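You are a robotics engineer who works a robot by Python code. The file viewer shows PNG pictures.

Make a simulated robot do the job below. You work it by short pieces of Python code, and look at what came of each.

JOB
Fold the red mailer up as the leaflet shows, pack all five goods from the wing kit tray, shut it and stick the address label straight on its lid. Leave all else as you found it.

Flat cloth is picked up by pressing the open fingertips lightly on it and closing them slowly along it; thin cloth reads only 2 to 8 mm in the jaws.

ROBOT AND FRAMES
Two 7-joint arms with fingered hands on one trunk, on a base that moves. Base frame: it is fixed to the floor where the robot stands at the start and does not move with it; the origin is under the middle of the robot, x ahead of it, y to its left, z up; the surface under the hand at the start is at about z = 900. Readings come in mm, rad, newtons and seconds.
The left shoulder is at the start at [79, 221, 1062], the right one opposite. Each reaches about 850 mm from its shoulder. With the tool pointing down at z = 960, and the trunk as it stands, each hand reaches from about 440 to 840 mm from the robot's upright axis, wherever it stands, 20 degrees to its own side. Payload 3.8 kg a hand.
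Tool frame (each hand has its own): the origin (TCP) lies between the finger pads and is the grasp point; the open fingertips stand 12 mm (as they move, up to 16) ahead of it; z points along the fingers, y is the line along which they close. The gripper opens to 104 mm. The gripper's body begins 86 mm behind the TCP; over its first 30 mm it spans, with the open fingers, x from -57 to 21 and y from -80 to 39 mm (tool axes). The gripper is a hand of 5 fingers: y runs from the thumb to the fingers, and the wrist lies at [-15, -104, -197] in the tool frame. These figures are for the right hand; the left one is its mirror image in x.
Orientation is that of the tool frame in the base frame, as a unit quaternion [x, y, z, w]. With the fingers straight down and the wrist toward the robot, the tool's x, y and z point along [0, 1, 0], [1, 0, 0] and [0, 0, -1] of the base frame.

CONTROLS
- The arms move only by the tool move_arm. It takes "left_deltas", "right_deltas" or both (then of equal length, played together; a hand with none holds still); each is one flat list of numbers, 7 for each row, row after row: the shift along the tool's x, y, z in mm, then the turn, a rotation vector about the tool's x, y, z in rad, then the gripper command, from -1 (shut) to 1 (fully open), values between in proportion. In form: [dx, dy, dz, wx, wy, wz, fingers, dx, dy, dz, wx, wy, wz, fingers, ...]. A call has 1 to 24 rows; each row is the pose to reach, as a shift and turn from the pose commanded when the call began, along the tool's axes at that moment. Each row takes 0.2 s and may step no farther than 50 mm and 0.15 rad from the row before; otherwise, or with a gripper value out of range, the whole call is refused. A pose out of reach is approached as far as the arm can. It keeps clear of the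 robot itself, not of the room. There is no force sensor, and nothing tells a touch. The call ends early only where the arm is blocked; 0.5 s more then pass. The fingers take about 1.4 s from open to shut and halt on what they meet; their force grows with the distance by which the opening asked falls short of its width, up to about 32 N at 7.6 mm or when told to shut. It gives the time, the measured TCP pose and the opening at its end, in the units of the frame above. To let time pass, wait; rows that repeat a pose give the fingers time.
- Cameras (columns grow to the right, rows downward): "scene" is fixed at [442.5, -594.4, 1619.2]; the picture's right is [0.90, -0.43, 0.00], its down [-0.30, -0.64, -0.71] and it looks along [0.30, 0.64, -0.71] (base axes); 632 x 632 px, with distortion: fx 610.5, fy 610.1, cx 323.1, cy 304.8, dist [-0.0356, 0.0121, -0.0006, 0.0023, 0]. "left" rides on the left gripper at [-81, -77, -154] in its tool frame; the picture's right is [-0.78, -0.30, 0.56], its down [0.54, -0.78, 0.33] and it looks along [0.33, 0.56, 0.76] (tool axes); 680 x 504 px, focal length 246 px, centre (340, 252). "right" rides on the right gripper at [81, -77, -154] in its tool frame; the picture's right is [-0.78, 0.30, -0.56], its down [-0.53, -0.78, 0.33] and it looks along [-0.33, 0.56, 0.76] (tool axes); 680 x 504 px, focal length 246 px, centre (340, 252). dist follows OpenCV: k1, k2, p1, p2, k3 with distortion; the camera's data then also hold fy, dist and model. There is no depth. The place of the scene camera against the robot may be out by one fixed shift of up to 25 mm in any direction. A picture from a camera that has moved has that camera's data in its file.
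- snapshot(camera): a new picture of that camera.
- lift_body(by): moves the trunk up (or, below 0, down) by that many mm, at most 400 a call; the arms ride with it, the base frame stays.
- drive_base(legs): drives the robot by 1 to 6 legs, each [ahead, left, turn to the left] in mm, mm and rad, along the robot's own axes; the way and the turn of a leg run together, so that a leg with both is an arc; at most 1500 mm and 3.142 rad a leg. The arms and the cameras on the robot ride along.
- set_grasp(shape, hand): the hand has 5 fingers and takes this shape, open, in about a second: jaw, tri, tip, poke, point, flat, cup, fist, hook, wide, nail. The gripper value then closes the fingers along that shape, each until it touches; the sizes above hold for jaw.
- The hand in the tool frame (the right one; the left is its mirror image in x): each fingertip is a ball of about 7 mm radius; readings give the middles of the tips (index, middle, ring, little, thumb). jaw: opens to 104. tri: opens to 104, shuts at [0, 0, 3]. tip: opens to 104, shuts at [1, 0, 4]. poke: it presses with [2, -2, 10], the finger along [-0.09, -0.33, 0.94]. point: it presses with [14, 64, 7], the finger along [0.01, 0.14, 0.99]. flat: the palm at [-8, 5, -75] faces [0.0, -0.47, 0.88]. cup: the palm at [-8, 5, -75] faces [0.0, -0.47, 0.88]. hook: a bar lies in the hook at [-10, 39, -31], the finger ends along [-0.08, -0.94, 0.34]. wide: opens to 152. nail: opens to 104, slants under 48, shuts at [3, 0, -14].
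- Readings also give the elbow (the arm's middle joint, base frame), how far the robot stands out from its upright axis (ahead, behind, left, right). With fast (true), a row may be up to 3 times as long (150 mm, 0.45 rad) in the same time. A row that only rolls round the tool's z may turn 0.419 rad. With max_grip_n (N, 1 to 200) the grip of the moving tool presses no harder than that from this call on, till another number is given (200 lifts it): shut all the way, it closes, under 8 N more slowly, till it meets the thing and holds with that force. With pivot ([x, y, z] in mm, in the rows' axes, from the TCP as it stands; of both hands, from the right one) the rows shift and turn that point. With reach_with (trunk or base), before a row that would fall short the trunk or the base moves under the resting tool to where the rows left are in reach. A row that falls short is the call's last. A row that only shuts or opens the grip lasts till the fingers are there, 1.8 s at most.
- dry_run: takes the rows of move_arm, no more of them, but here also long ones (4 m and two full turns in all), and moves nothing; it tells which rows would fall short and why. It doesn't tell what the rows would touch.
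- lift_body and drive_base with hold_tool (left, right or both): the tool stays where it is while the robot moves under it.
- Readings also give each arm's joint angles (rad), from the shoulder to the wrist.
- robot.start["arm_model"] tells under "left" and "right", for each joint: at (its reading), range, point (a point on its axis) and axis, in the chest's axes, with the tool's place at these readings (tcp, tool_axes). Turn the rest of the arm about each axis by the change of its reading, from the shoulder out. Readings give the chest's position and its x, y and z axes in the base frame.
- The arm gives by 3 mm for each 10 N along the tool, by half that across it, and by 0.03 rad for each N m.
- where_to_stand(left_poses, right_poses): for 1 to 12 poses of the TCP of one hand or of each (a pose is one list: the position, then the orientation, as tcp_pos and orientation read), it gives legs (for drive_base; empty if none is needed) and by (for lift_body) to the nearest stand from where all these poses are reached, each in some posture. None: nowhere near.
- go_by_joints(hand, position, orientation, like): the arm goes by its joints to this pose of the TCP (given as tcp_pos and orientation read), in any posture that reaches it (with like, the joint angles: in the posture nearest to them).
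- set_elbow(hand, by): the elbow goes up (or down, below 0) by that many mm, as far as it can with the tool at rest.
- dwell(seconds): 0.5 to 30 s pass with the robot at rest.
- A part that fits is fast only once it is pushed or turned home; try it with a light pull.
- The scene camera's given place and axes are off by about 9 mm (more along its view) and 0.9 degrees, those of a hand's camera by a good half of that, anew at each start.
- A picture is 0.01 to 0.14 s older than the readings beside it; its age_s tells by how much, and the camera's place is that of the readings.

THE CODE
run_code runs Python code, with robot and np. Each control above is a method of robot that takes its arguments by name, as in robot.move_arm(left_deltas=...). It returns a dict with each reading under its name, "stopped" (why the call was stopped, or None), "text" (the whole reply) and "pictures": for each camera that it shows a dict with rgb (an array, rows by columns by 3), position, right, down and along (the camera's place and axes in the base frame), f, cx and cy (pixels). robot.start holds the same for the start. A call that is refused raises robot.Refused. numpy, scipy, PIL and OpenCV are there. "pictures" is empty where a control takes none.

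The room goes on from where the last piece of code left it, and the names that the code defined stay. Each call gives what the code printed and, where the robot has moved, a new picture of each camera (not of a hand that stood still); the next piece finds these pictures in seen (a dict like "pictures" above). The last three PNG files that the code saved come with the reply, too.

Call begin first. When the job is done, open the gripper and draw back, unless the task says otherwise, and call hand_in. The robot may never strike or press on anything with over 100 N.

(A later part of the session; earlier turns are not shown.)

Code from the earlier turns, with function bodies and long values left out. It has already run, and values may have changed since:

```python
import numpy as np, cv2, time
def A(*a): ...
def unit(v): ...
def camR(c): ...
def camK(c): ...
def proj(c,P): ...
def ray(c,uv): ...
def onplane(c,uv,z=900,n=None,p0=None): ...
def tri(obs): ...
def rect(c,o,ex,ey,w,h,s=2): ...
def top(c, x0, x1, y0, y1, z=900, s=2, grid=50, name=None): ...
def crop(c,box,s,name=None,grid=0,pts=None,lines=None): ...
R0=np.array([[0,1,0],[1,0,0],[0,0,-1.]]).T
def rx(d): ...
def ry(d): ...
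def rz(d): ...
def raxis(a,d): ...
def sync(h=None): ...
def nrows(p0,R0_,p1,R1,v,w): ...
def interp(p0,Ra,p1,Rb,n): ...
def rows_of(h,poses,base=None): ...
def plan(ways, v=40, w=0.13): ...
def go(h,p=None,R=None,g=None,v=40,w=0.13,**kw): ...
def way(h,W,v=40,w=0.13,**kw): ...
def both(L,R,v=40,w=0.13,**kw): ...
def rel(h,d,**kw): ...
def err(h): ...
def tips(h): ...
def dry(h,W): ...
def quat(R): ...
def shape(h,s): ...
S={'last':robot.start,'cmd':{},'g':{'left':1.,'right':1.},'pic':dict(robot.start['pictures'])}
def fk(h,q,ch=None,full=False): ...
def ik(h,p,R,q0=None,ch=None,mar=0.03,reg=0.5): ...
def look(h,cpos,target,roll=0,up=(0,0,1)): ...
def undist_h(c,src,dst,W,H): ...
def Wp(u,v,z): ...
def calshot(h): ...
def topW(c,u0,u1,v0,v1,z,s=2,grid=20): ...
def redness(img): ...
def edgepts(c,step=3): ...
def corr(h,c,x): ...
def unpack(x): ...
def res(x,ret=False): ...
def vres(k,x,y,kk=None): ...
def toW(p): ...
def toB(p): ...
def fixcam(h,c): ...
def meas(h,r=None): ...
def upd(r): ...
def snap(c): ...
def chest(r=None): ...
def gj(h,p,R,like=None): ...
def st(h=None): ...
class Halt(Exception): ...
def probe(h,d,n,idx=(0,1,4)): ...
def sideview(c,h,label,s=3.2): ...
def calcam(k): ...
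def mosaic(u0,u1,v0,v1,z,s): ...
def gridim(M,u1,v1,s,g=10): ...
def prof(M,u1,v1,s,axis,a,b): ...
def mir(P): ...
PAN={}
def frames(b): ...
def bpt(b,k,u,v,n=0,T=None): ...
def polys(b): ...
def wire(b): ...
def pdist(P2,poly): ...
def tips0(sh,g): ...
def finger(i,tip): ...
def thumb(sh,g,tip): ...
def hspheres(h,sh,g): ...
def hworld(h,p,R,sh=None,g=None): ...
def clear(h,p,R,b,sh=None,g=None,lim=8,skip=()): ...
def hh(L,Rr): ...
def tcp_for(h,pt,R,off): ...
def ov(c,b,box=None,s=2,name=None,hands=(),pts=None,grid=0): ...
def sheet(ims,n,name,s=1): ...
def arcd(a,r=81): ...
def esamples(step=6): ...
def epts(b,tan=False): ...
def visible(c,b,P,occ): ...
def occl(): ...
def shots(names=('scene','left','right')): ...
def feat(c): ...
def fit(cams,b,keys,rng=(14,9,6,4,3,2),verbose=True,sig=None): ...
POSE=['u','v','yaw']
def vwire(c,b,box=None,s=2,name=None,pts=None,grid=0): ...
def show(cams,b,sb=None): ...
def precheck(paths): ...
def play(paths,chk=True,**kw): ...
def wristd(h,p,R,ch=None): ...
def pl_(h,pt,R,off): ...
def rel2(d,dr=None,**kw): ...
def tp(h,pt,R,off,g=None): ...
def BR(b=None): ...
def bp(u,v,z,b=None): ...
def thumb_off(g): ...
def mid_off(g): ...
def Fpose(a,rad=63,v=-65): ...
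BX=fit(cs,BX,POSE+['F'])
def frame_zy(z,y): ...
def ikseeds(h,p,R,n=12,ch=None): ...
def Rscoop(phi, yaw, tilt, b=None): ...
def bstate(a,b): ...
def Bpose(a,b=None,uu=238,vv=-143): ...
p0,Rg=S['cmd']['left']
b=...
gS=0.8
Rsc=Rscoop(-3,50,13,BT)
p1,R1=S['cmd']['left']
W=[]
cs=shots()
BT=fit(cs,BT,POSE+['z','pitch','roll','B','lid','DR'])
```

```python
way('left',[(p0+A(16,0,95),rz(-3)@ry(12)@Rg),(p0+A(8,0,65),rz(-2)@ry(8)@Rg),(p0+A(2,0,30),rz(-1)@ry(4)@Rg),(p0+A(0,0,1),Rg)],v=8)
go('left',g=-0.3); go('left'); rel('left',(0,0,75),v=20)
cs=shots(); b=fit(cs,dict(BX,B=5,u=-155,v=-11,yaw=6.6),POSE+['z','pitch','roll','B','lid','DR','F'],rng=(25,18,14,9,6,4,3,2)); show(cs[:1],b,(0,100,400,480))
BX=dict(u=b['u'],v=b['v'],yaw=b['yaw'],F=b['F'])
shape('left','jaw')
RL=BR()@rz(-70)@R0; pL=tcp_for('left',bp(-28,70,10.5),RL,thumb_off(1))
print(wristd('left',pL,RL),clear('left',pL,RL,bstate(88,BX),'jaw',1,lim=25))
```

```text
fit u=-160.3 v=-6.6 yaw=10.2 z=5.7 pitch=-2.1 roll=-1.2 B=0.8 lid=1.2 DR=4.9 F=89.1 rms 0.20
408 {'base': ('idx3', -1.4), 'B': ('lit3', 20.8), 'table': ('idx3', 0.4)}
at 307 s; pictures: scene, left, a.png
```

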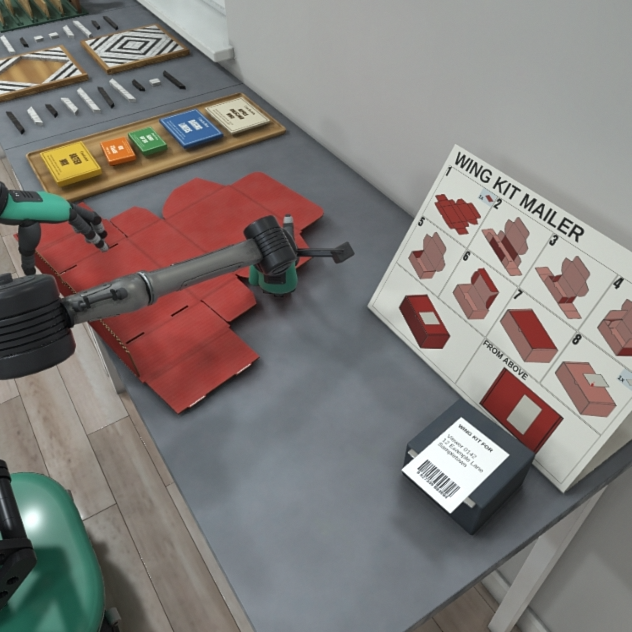

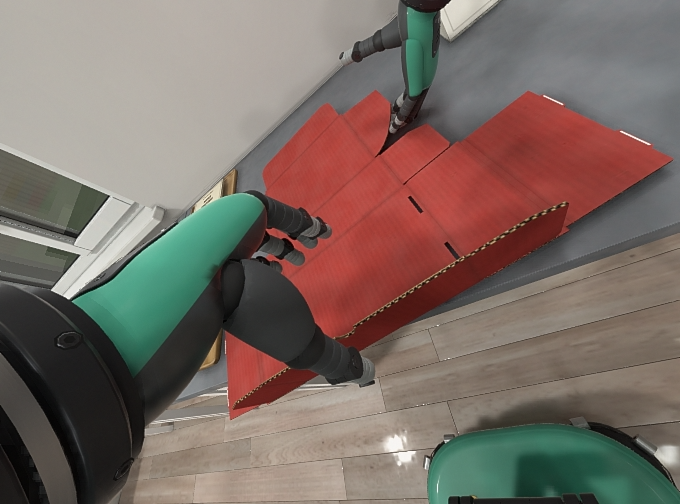

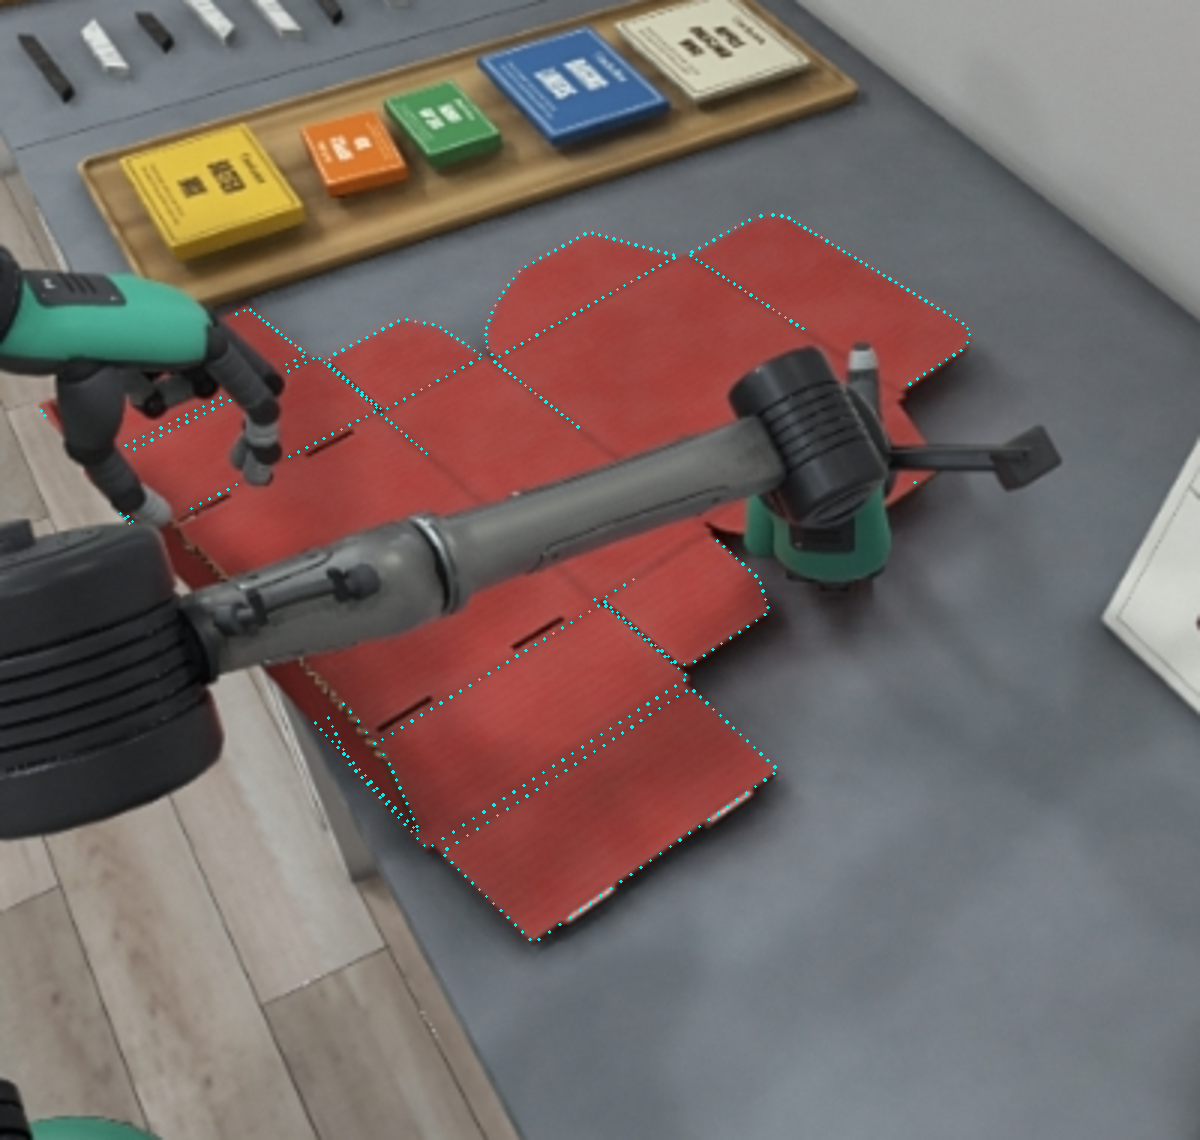

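```python
def inpanel(b,k,P):
    R,t=frames(b)[k]; return (np.array(P)-t)@R
print(inpanel(b,'DR',tips('right')))
go('left',pL+A(0,0,130),RL,g=1,v=30); go('left',pL+A(0,0,15),v=20); go('left',pL+A(0,0,-8),v=4); st('left')
cs=shots(); b=fit(cs,dict(BX,B=5,lid=2,DR=5),POSE+['B','lid','DR','F']); print(inpanel(b,'DR',tips('right')))
BX=dict(u=b['u'],v=b['v'],yaw=b['yaw'],F=b['F'])
def touch(h,p,R,b,k,n,sh,g,gap=0):
    # slide along n (from outside) till the hand just touches panel k
    T=frames(b)[k]; n=unit(n)
    def d(t):
        C,r,nm=hworld(h,p+n*t,R,sh,g); Q=(C-T[1])@T[0]; return (np.hypot(pdist(Q[:,:2],PAN[k][3]),Q[:,2])-r-1).min()
    t=-25
    for i in range(40):
        dd=d(t)-gap
        if dd<0.1: break
        t+=dd
    return p+n*t
def Bpose(a,b=None,uu=250,vv=-148):
    b=b or BX; s=bstate(a,b); ang=a+s['lid']
    R=Rscoop(np.interp(ang,[0,20,138],[-3,8,122]),np.interp(ang,[0,20,50,100],[47,52,75,90]),np.interp(ang,[0,45,100],[12,4,0]),b)
    p=tcp_for('right',bpt(s,'DR',uu,vv,-8.5),R,mid_off(gS))
    return touch('right',p,R,s,'DR',frames(s)['DR'][0][:,2],'jaw',gS),R,gS
for a in [5,10,15,30,45,60,75,90,105,122]:
    p,R,_=Bpose(a); print(a,p.round(),wristd('right',p,R),clear('right',p,R,bstate(a,BX),'jaw',gS,lim=6),hh((pL,RL),(p,R)))
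print(S['cmd']['right'][0])
```

```text
[[ 235.743 -179.611  -18.372]
 [ 223.948 -168.014  -16.005]
 [ 208.364 -158.945  -11.72 ]
 [ 185.984 -162.024   -6.529]
 [ 259.547 -173.668   87.571]]
left jaw p [-171.4    3.5   12.5] err [-1.  -2.4  7.4] [-1.1 -1.2  0.2] w 95.5 q [ 1.54  0.76 -1.54  1.93  1.33 -0.87  0.16] elb [-368.  394.  221.]
fit u=-160.3 v=-6.2 yaw=10.2 B=7.1 lid=0.3 DR=9.2 F=88.6 rms 0.22
[[ 234.833 -180.199  -18.281]
 [ 223.109 -168.846  -14.693]
 [ 207.984 -161.427  -10.598]
 [ 185.681 -163.693   -2.88 ]
 [ 264.352 -179.362   86.38 ]]
5 [ 127. -108.   43.] 628 {'DR': ('lit2', -5.9), 'table': ('mid2', -24.9)} (179.8, 'lit3', 'palm')
10 [ 124. -107.   64.] 619 {'DR': ('lit2', -8.9), 'table': ('mid2', -5.3)} (182.0, 'lit3', 'lit1')
15 [ 118. -107.   84.] 610 {'DR': ('lit2', -7.3)} (184.5, 'lit3', 'lit1')
30 [  75. -113.  139.] 582 {'DR': ('lit2', 0.2)} (189.3, 'lit3', 'lit3')
45 [  31. -121.  172.] 545 {'DR': ('lit2', 0.2)} (183.4, 'rng1', 'th3')
60 [ -18. -131.  190.] 503 {'DR': ('lit2', 0.2)} (165.3, 'mid1', 'th3')
75 [ -70. -144.  193.] 470 {'DR': ('lit3', 0.2)} (151.2, 'idx1', 'th3')
90 [-119. -155.  182.] 446 {'DR': ('lit3', 0.3)} (141.3, 'mid1', 'rng3')
105 [-162. -163.  160.] 428 {'DR': ('lit3', 0.3)} (129.4, 'mid1', 'rng3')
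122 [-202. -170.  121.] 434 {'DR': ('lit3', 0.3)} (121.1, 'idx1', 'rng3')
[ 104.09  -135.43    68.159]
at 315 s; pictures: scene, left
```

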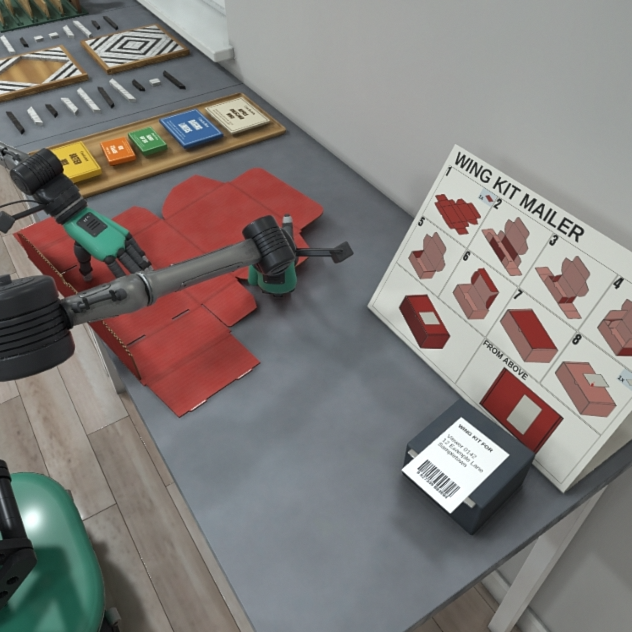

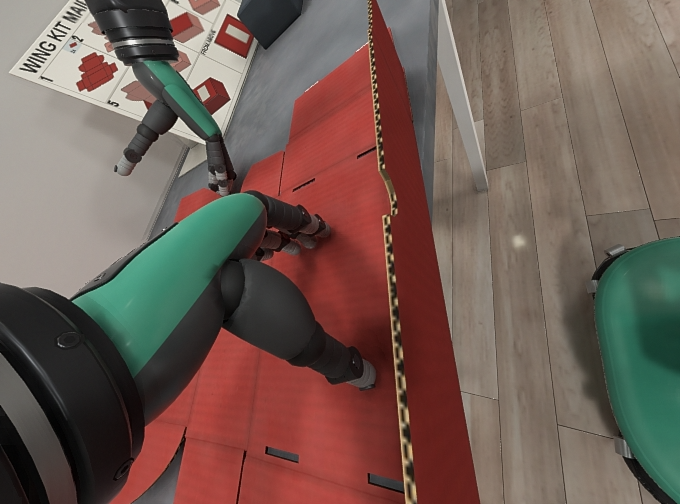

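```python
pc,Rc=S['cmd']['right']; m0=pc+Rc@mid_off(gS); print(m0)
cands=[]
for (phi,yaw,tilt,uv,z) in [(6,48,11,(226,-163),17),(14,50,9,(232,-156),21),(20,54,7,(240,-148),27)]:
    R=Rscoop(phi,yaw,tilt); pt=bpt(b,'DR',*uv); pt[2]=z; p=tcp_for('right',pt,R,mid_off(gS)); cands.append((p,R))
    C,r,nm=hworld('right',p,R); Q=inpanel(b,'DR',C); under=pdist(Q[:,:2],PAN['DR'][3])<r*0.7
    print(pt,wristd('right',p,R),clear('right',p,R,b,lim=5),{n:round(float((Q[:,2]+r)[under&(nm==n)].max()),1) for n in set(nm[under]) if 'th' not in n and n!='palm'})
way('right',cands,v=4,w=0.05); st('right'); print(S['last']['right_fingertips'])
cs=shots(); b=fit(cs,dict(b,B=10,lid=3),POSE+['B','lid','DR']); print(inpanel(b,'DR',tips('right'))); show(cs,b,(0,100,400,480))
```

```text
[  87.801 -134.472   15.   ]
[  88.804 -126.297   17.   ] 586 {'DR': ('lit3', -2.1), 'table': ('mid2', 3.5)} {np.str_('mid3'): -3.9, np.str_('mid2'): -7.6, np.str_('rng3'): -1.3, np.str_('rng2'): -1.3, np.str_('lit3'): 1.6, np.str_('idx3'): -2.4, np.str_('idx2'): -2.4}
[  93.575 -118.415   21.   ] 573 {'DR': ('idx2', -6.6)} {np.str_('mid3'): 0.4, np.str_('mid2'): -3.4, np.str_('rng3'): -0.3, np.str_('rng2'): 1.7, np.str_('lit3'): 8.1, np.str_('idx3'): 3.7, np.str_('idx2'): 7.9}
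[ 100.144 -109.206   27.   ] 572 {'DR': ('mid3', -7.3)} {np.str_('mid3'): 6.5, np.str_('mid2'): 1.9, np.str_('rng3'): 3.8, np.str_('rng2'): 8.0, np.str_('lit3'): 12.6, np.str_('lit2'): 12.6, np.str_('idx3'): 11.0, np.str_('idx2'): 16.4}
right jaw p [  96.2 -102.8   80.5] err [ 2.1  0.5 -1.5] [ 0.1 -0.1  0. ] w 93.2 q [ 1.84  0.51 -2.08  1.01 -0.6   0.56 -1.31] elb [-332. -348.  284.]
[[5.6, 52.9, 4.3], [-10.6, 53.9, 4.2], [-27.0, 54.7, 1.4], [-43.1, 54.4, -17.0], [0.5, -55.2, 3.1]]
fit u=-158.3 v=-5.6 yaw=11.8 B=7.0 lid=0.8 DR=22.3 rms 0.22
[[ 249.379 -162.269  -10.665]
 [ 236.298 -152.73   -11.833]
 [ 221.464 -145.262  -13.107]
 [ 197.682 -150.607  -15.034]
 [ 236.547 -169.399   96.561]]
at 320 s; pictures: scene, right, left, a.png, b.png, c.png
```

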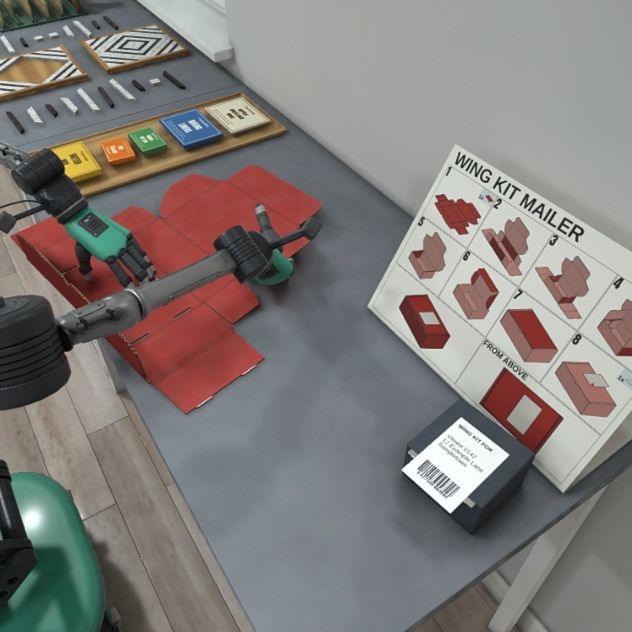

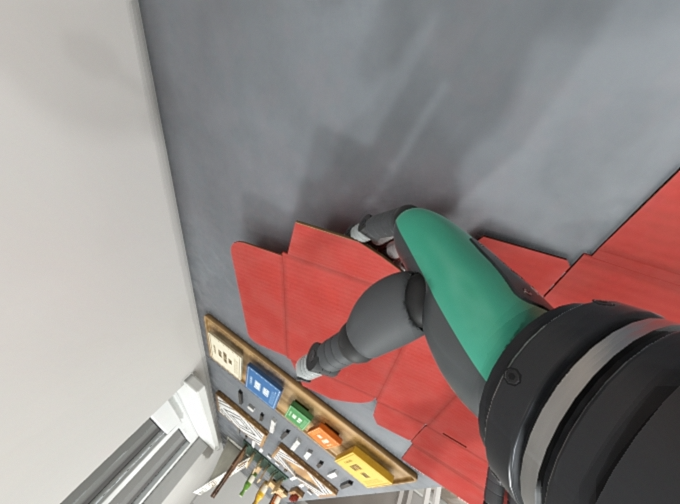

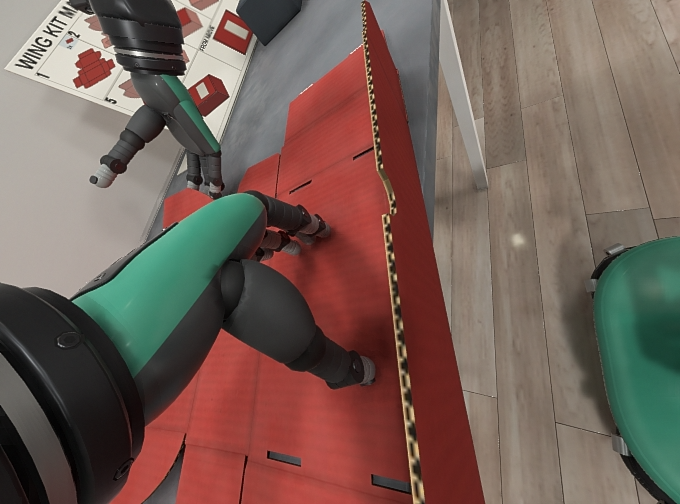

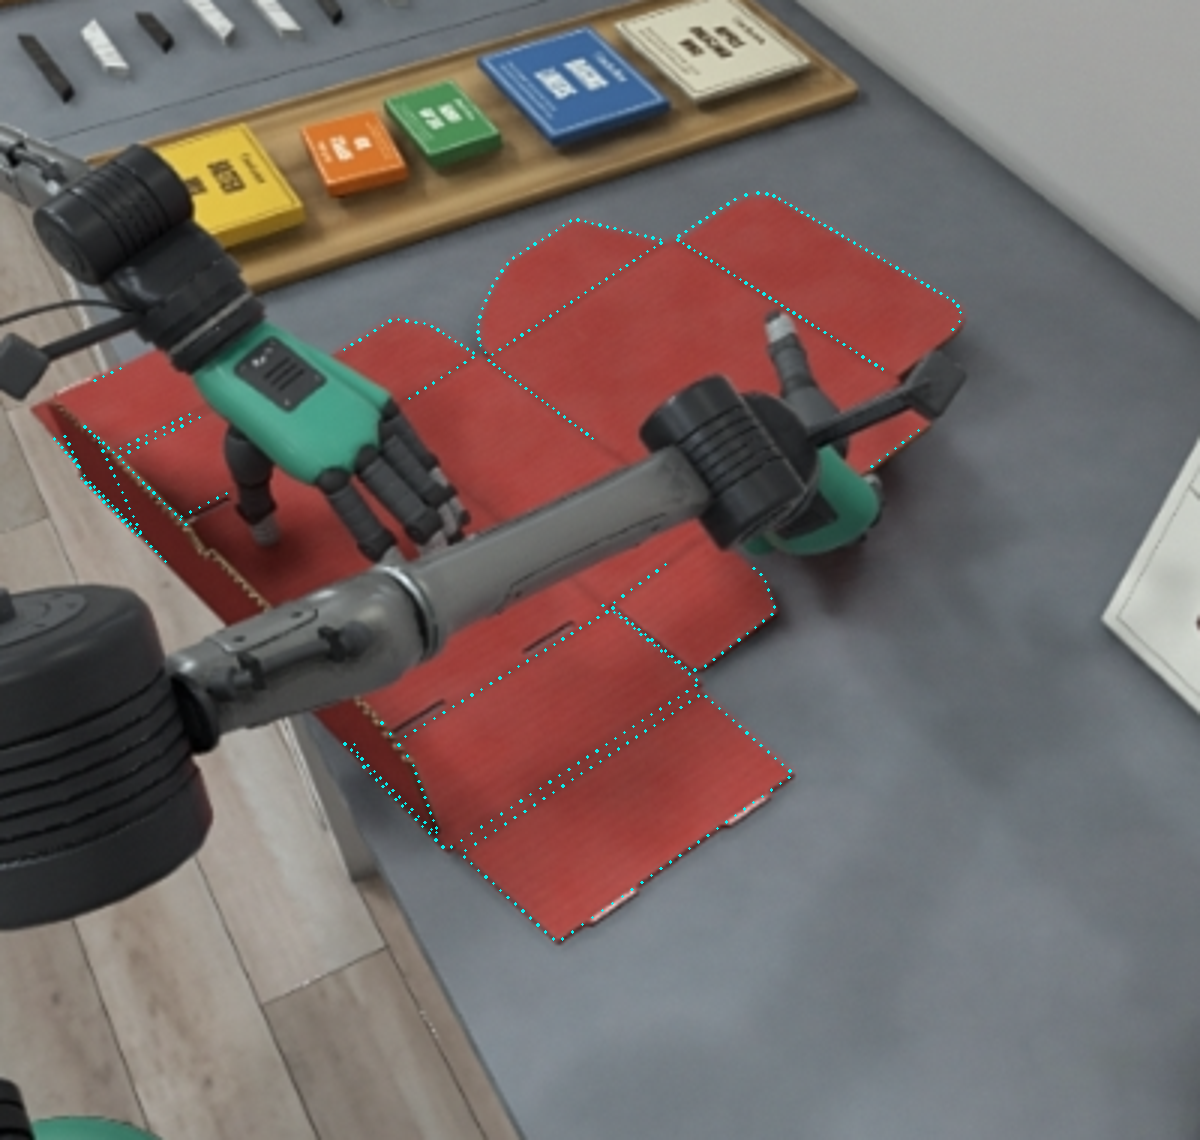

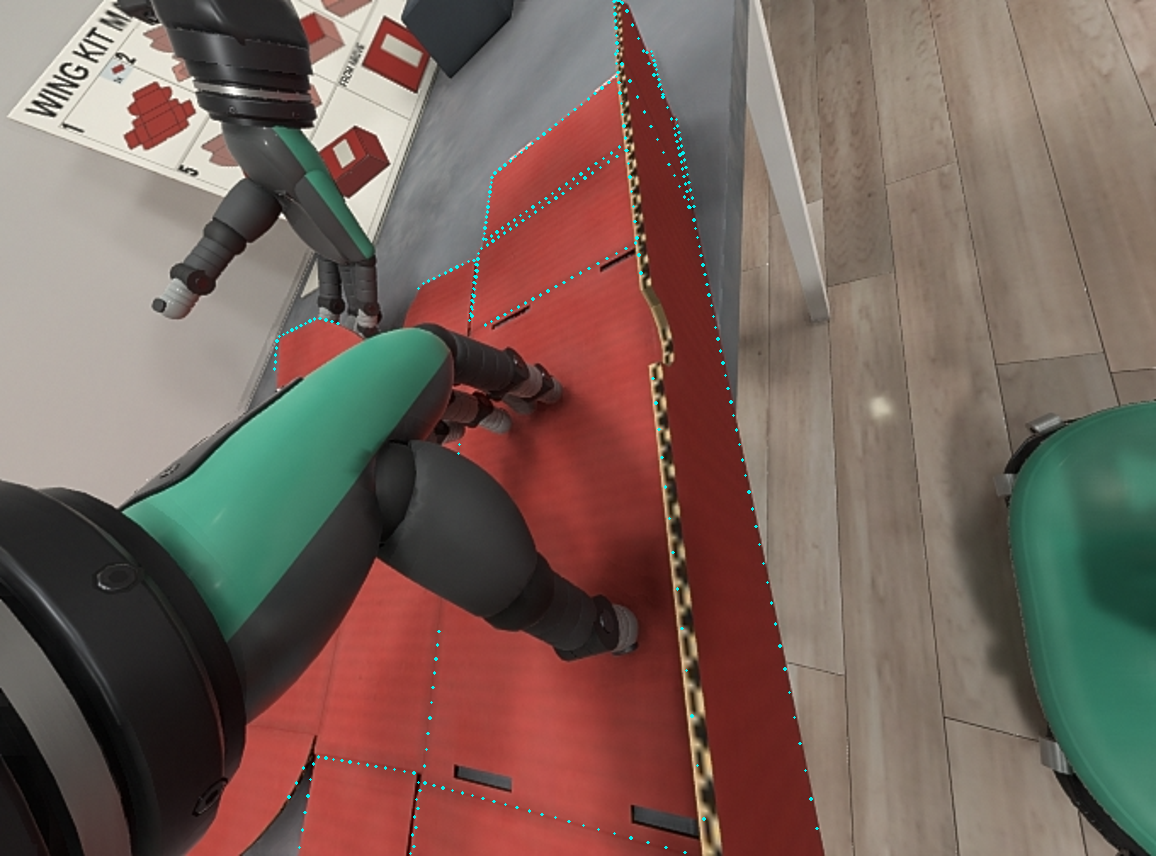

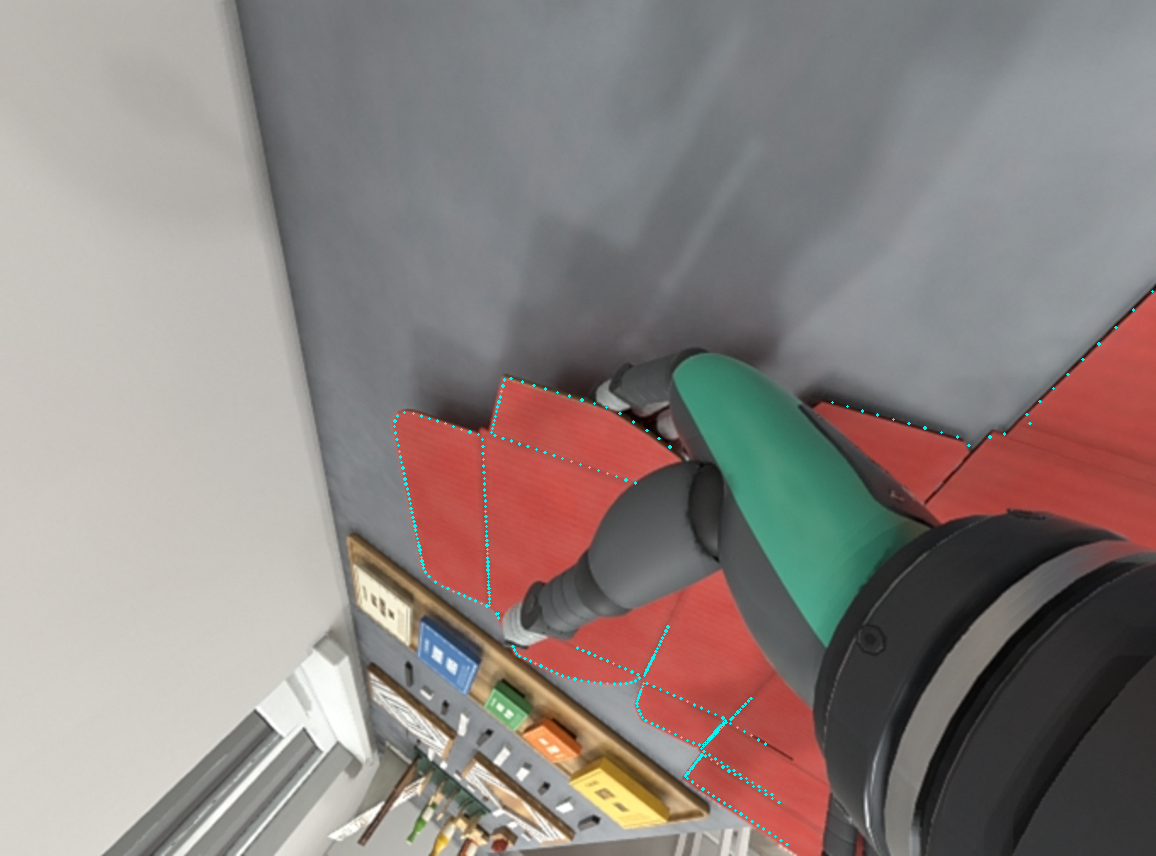

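```python
rel('left',(0,0,4)); old={h:S['cmd'][h] for h in ['left','right']}; m_old={h:meas(h) for h in old}
r=upd(robot.drive_base(legs=[[85,-20,0]],hold_tool='both')); print(r['stopped'],chest()[0]); st()
print([ (meas(h)[0]-m_old[h][0]).round(1) for h in old])
cs=shots(); b=fit(cs,b,POSE+['B','lid','DR']); print(inpanel(b,'DR',tips('right')))
```

```text
None [-551.563  -26.837  265.   ]
left jaw p [-169.9    3.9   12.4] err [ 0.4 -2.1  3.3] [-0.8 -0.9  0.1] w 101.9 q [ 1.52  0.96 -1.56  2.27  1.18 -0.9   0.36] elb [-321.  414.  225.]
right jaw p [  96.1 -102.4   80.5] err [ 1.9  0.9 -1.5] [ 0.1 -0.1  0. ] w 93.6 q [ 2.1   0.65 -2.34  1.54 -0.71  0.28 -1.05] elb [-278. -412.  336.]
[array([-1.,  2., -2.]), array([-0.1,  0.4,  0.3])]
fit u=-158.0 v=-5.5 yaw=12.7 B=5.9 lid=2.4 DR=24.2 rms 0.21
[[ 247.043 -165.997  -12.216]
 [ 233.708 -155.739  -13.159]
 [ 218.94  -148.081  -13.991]
 [ 195.078 -153.113  -15.765]
 [ 235.214 -175.89    94.632]]
at 326 s; pictures: scene, left
```

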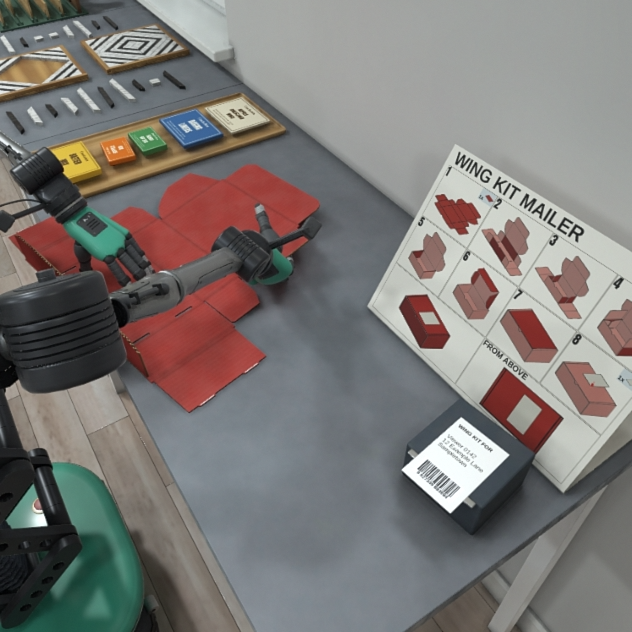

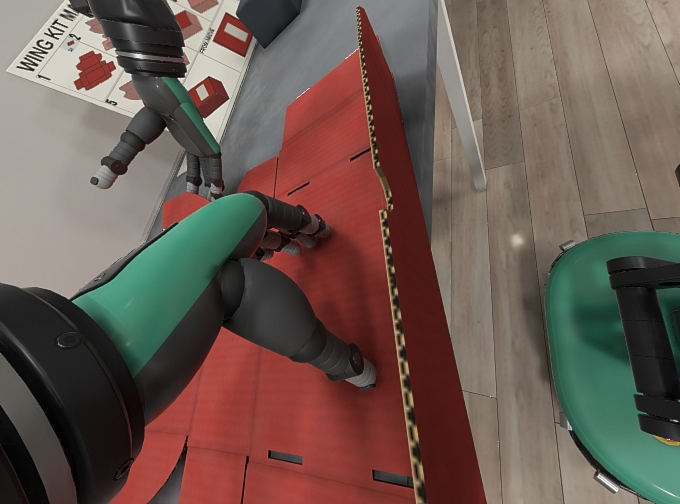

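```python
BX=dict(u=b['u'],v=b['v'],yaw=b['yaw'],F=88.6)
sync('left'); rel('left',(0,0,-9),v=3); st('left')
cands=[]
for (phi,yaw,tilt,uv,z) in [(14,56,7,(236,-152),20),(10,66,5,(243,-130),20),(8,74,4,(248,-106),21)]:
    R=Rscoop(phi,yaw,tilt); pt=bp(uv[0],uv[1],z); p=tcp_for('right',pt,R,mid_off(gS)); cands.append((p,R))
    print(pt,wristd('right',p,R),clear('right',p,R,dict(BX,B=7,lid=2,DR=25),lim=5))
way('right',cands,v=4,w=0.04); st('right'); print(S['last']['right_fingertips'])
cs=shots(); b=fit(cs,dict(b,B=7,lid=3),POSE+['B','lid','DR']); print(inpanel(b,'lid',tips('right'))); show(cs,b,(0,100,400,480))
```

```text
left jaw p [-170.4    1.2   11.1] err [-0.4 -2.7  7.7] [-0.8 -0.7  0.1] w 96.1 q [ 1.51  0.96 -1.56  2.28  1.16 -0.88  0.36] elb [-323.  414.  227.]
[ 105.63  -101.893   20.   ] 519 {}
[107.626 -78.892  20.   ] 559 {'DR': ('lit2', -4.3), 'table': ('mid2', 4.9)}
[107.231 -54.38   21.   ] 589 {'lid': ('rng3', -3.2), 'DR': ('lit2', -7.8)}
right jaw p [110.7 -58.   74.9] err [-0.2 -3.3 -1.6] [-0.2 -0.6  0.3] w 94.4 q [ 1.72  0.43 -1.9   0.87 -0.48  0.99 -1.55] elb [-234. -343.  258.]
[[5.9, 54.6, 3.9], [-10.6, 53.9, 4.2], [-26.5, 54.7, -1.2], [-42.1, 50.7, -15.6], [0.5, -55.2, 3.1]]
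fit u=-156.5 v=-4.5 yaw=14.5 B=9.0 lid=1.6 DR=27.2 rms 0.21
[[ 259.162 -122.834  -11.585]
 [ 243.492 -117.731  -10.48 ]
 [ 226.697 -118.391  -10.162]
 [ 207.951 -127.156   -3.957]
 [ 260.575 -109.641   97.547]]
at 331 s; pictures: scene, right, left, a.png, b.png, c.png
```

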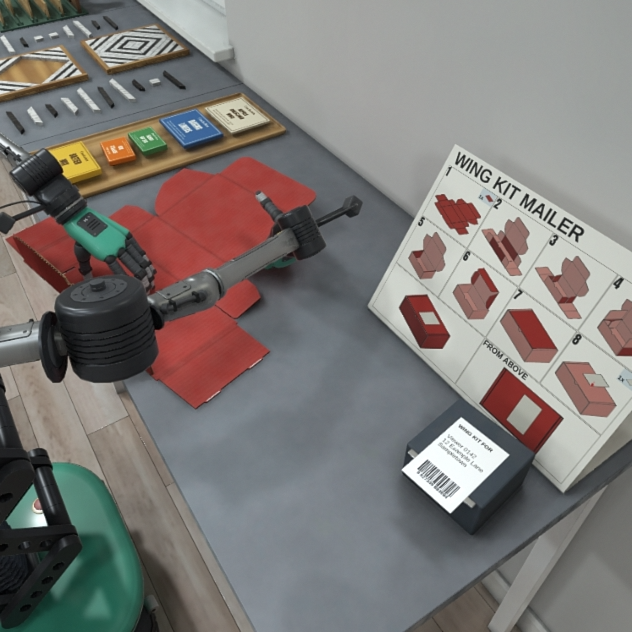

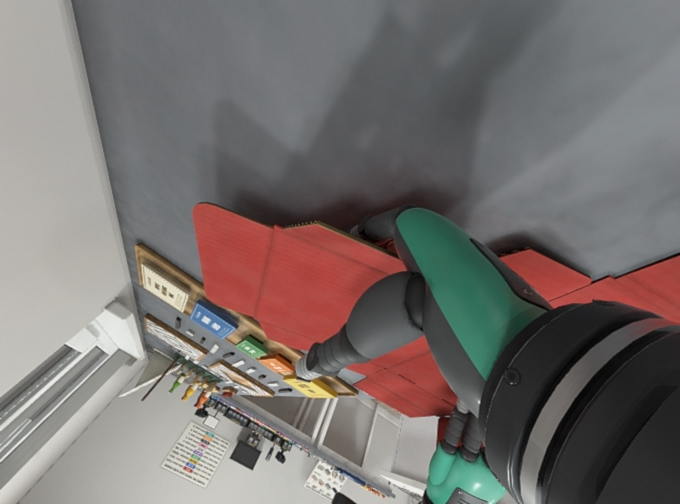

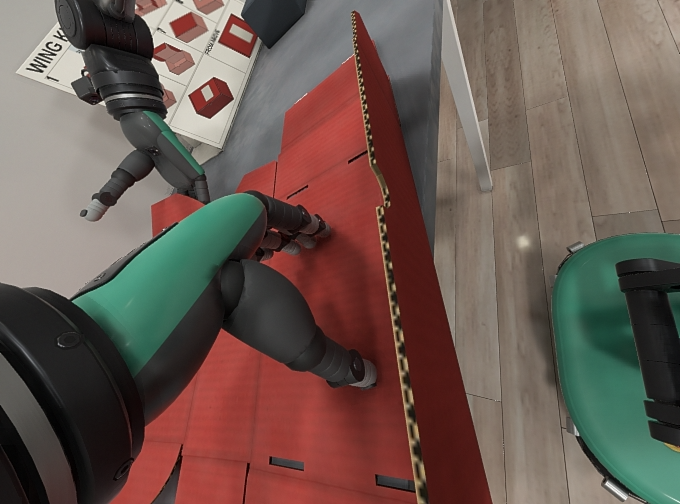

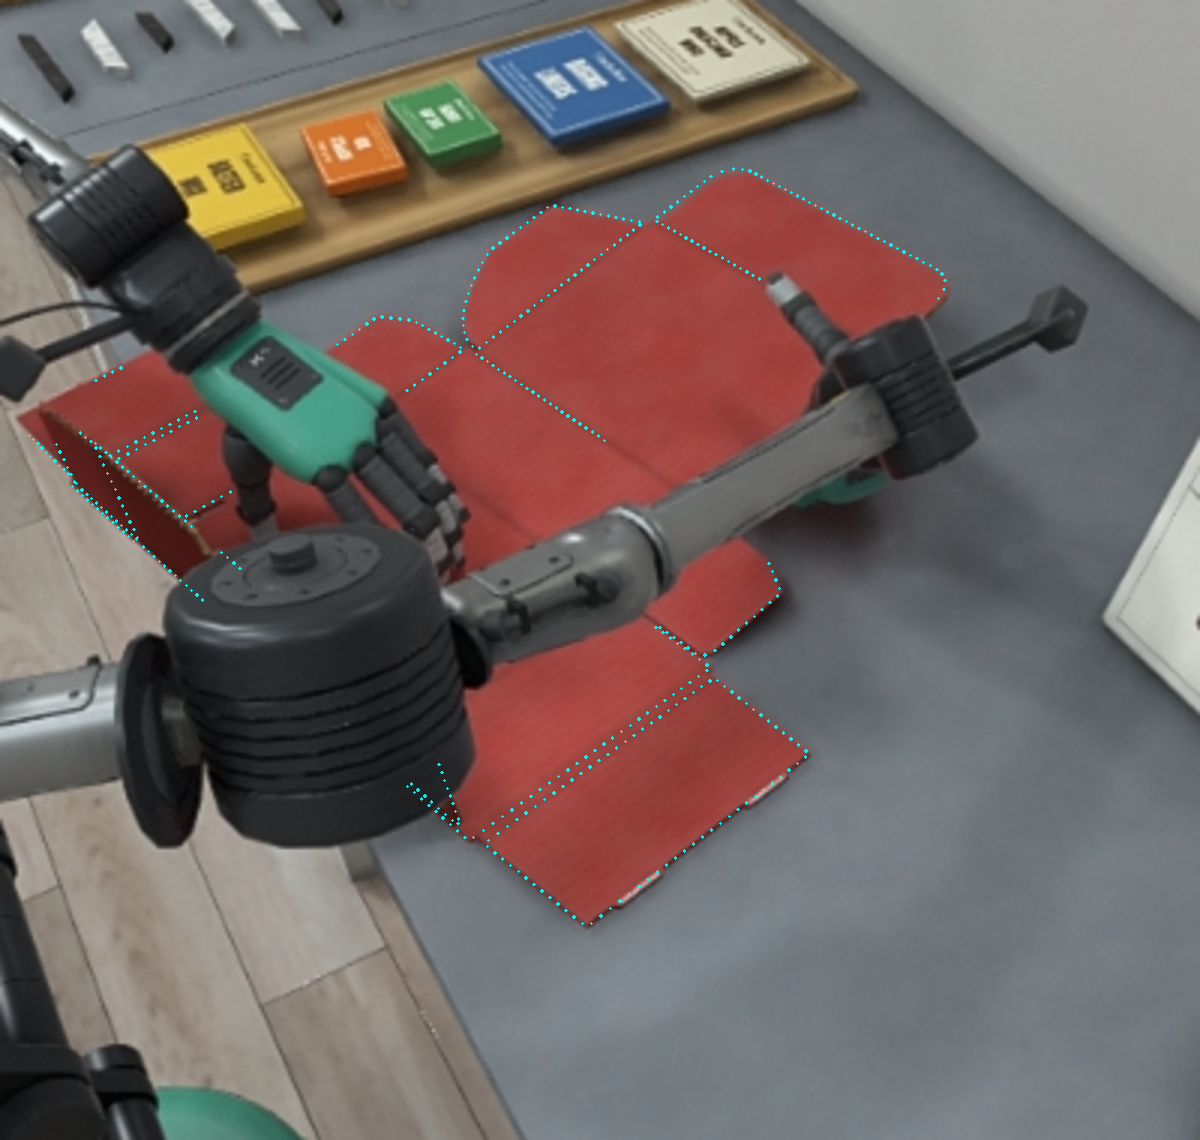

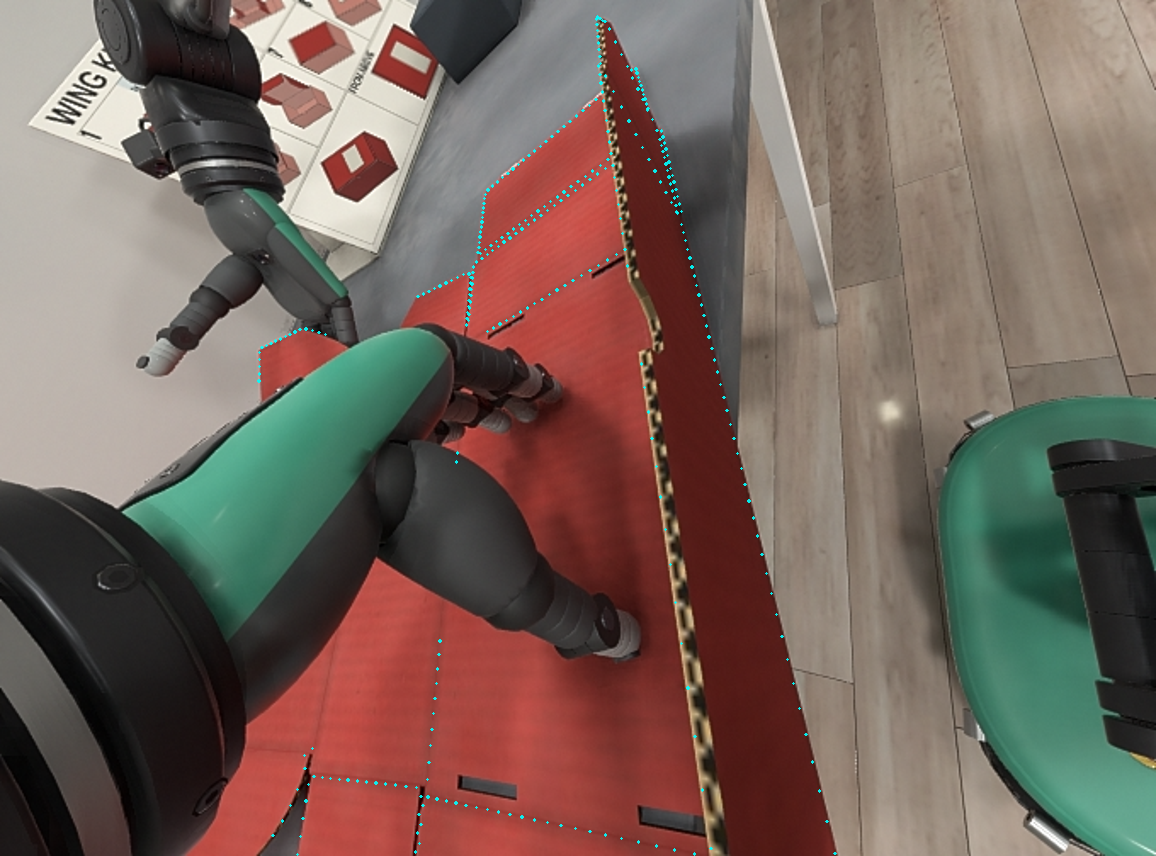

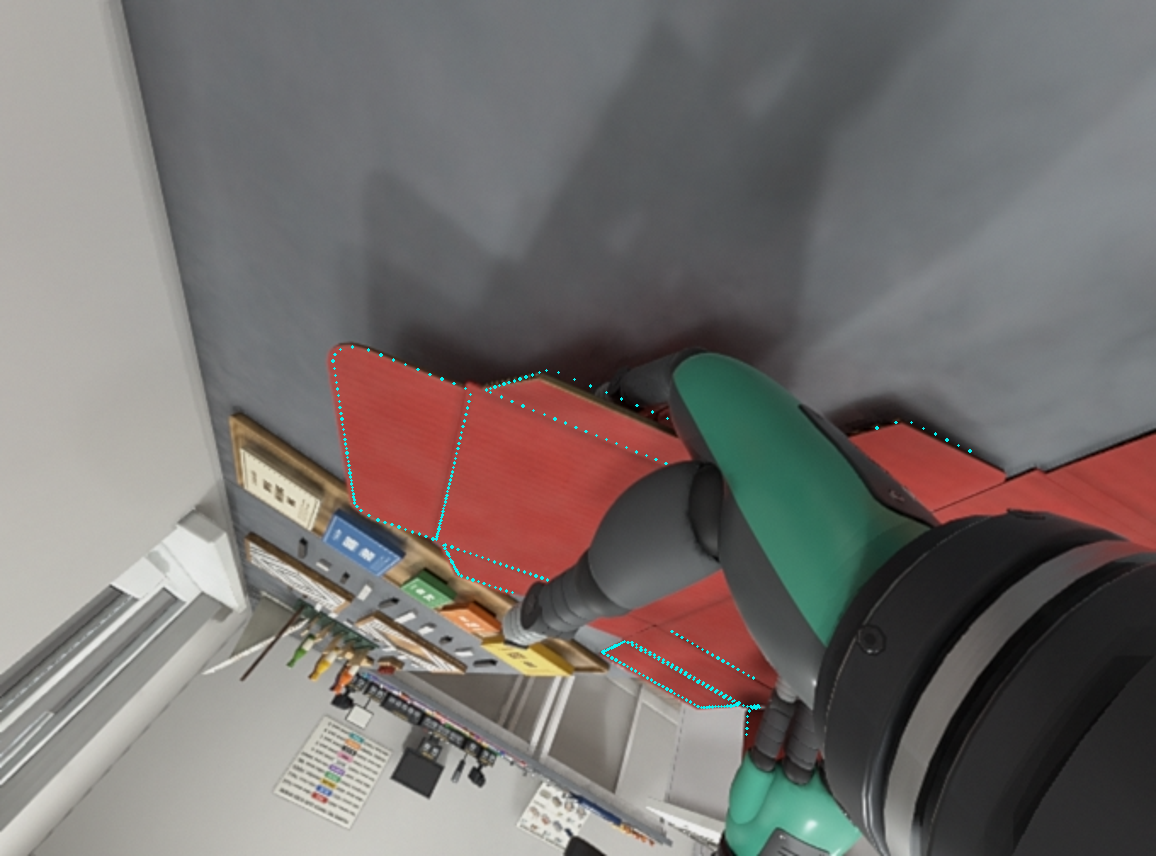

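```python
BX=dict(u=b['u'],v=b['v'],yaw=b['yaw'],F=88.6)
LAM=13
def bstate(a,b): return dict(b,B=a,lid=LAM*min(max(a-5,0),25)/25,DR=30)
def Bpose(a,b=None,uu=243,vv=-107):
    b=b or BX; s=bstate(a,b); ang=a+s['lid']; Rl=frames(s)['lid'][0]
    psi=np.radians(np.interp(ang,[10,50,100,135],[18,14,0,-12])); tau=np.radians(np.interp(ang,[10,35],[-6,6])); lag=np.interp(ang,[10,70,135],[2,4,22])
    z=Rl@A(np.cos(tau)*np.sin(psi),np.cos(tau)*np.cos(psi),np.sin(tau)); R=frame_zy(z,-Rl[:,2]); R=raxis(Rl[:,1],lag)@R
    p=tcp_for('right',bpt(s,'lid',uu,vv,-8.5),R,mid_off(gS))
    return touch('right',p,R,s,'lid',Rl[:,2],'jaw',gS),R,gS
for a in [10,15,20,30,45,60,75,90,105,122]:
    p,R,_=Bpose(a); print(a,p.round(),wristd('right',p,R),clear('right',p,R,bstate(a,BX),'jaw',gS,lim=12),hh(meas('left'),(p,R)),clear('left',*meas('left'),bstate(a,BX),lim=15,skip=('base',)))
dry('right',[Bpose(a) for a in range(10,126,6)]);
```

```text
10 [106. -50.  80.] 579 {'lid': ('lit3', 0.3), 'DR': ('lit1', -6.9), 'table': ('mid1', 7.9)} (163.2, 'lit3', 'lit3') {'table': ('th3', -1.7)}
15 [ 95. -56.  98.] 563 {'lid': ('rng3', 0.2), 'DR': ('lit1', -3.5)} (161.1, 'lit3', 'lit3') {'table': ('th3', -1.7)}
20 [ 84. -63. 113.] 551 {'lid': ('rng3', 0.2), 'DR': ('lit1', 0.7)} (158.9, 'lit3', 'lit3') {'table': ('th3', -1.7)}
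30 [ 56. -73. 139.] 528 {'lid': ('mid3', 0.2), 'DR': ('idx3', 1.5)} (153.5, 'lit3', 'lit3') {'table': ('th3', -1.7)}
45 [ 19. -82. 162.] 496 {'lid': ('rng3', 0.2), 'DR': ('rng3', 2.0)} (146.0, 'lit3', 'lit3') {'table': ('th3', -1.7)}
60 [-23. -92. 177.] 465 {'lid': ('rng3', 0.2), 'DR': ('rng3', 1.8)} (136.3, 'mid1', 'th3') {'table': ('th3', -1.7)}
75 [ -65. -102.  182.] 432 {'lid': ('rng3', 0.2), 'DR': ('rng3', 1.2)} (123.1, 'idx1', 'th3') {'table': ('th3', -1.7)}
90 [-108. -112.  176.] 398 {'lid': ('rng3', 0.2), 'DR': ('rng3', 0.7)} (108.3, 'mid1', 'rng3') {'table': ('th3', -1.7)}
105 [-149. -122.  160.] 365 {'lid': ('rng3', 0.2), 'DR': ('rng3', 0.3)} (92.1, 'mid1', 'rng3') {'B': ('lit1', 8.4), 'lid': ('wrist', -26.8), 'T': ('wrist', -23.6), 'DL': ('wrist', -27.9), 'table': ('th3', -1.7)}
122 [-190. -131.  129.] 337 {'lid': ('rng3', 0.2), 'DR': ('rng3', 0.2)} (79.5, 'idx1', 'mid3') {'B': ('lit2', -8.6), 'lid': ('wrist', -20.1), 'T': ('cam', -8.7), 'DL': ('wrist', -7.8), 'table': ('th3', -1.7)}
right hand would fall short: row 20 (row 20: joint 7 at its end (1 is at the shoulder); short by 8.0 mm and 0.035 rad; another posture of the arm reaches the last pose; with reach_with the robot looks for a place from which the rows are in reach)
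right fingertips at the last pose, as now bent (base frame): [[481.0, 151.0, 1048.0], [488.0, 150.0, 1032.0], [498.0, 146.0, 1018.0], [504.0, 129.0, 1008.0], [396.0, 104.0, 998.0]]
at 333 s; pictures: scene
```

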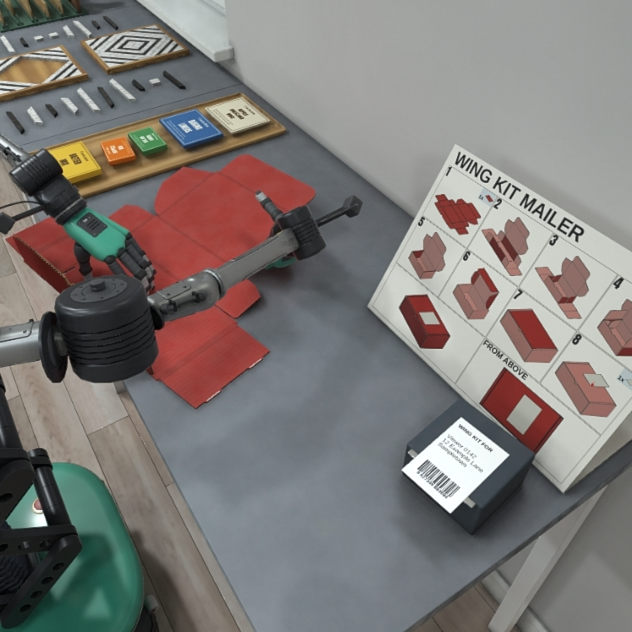

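```python
way('right',[Bpose(a) for a in range(10,46,3)],v=10,w=0.08); st()
cs=shots(); b=fit(cs,bstate(42,BX),POSE+['z','pitch','roll','B','lid','DR'],rng=(30,20,14,9,6,4,3,2)); print(inpanel(b,'lid',tips('right'))); show(cs,b,(0,60,400,440))
```

```text
left jaw p [-167.8    3.5   11.8] err [ 2.2 -0.4  8.4] [-0.4 -0.4  0.2] w 92.7 q [ 1.52  0.96 -1.56  2.28  1.16 -0.89  0.37] elb [-323.  417.  223.]
right jaw p [ 25.4 -80.3 157.2] err [ 1.5  0.4 -2.6] [-0.  -0.5 -0.2] w 94.5 q [ 1.41  0.88 -1.43  1.47 -0.31  0.67 -2.44] elb [-310. -454.  202.]
fit u=-156.6 v=-4.7 yaw=14.5 z=1.1 pitch=-0.0 roll=0.2 B=48.7 lid=6.5 DR=17.5 rms 0.19
[[ 257.312 -110.275  -19.54 ]
 [ 241.269 -106.575  -18.214]
 [ 223.751 -107.208  -17.677]
 [ 206.779 -119.325   -7.493]
 [ 253.71  -120.314   89.877]]
at 340 s; pictures: scene, right, a.png, b.png, c.png
```

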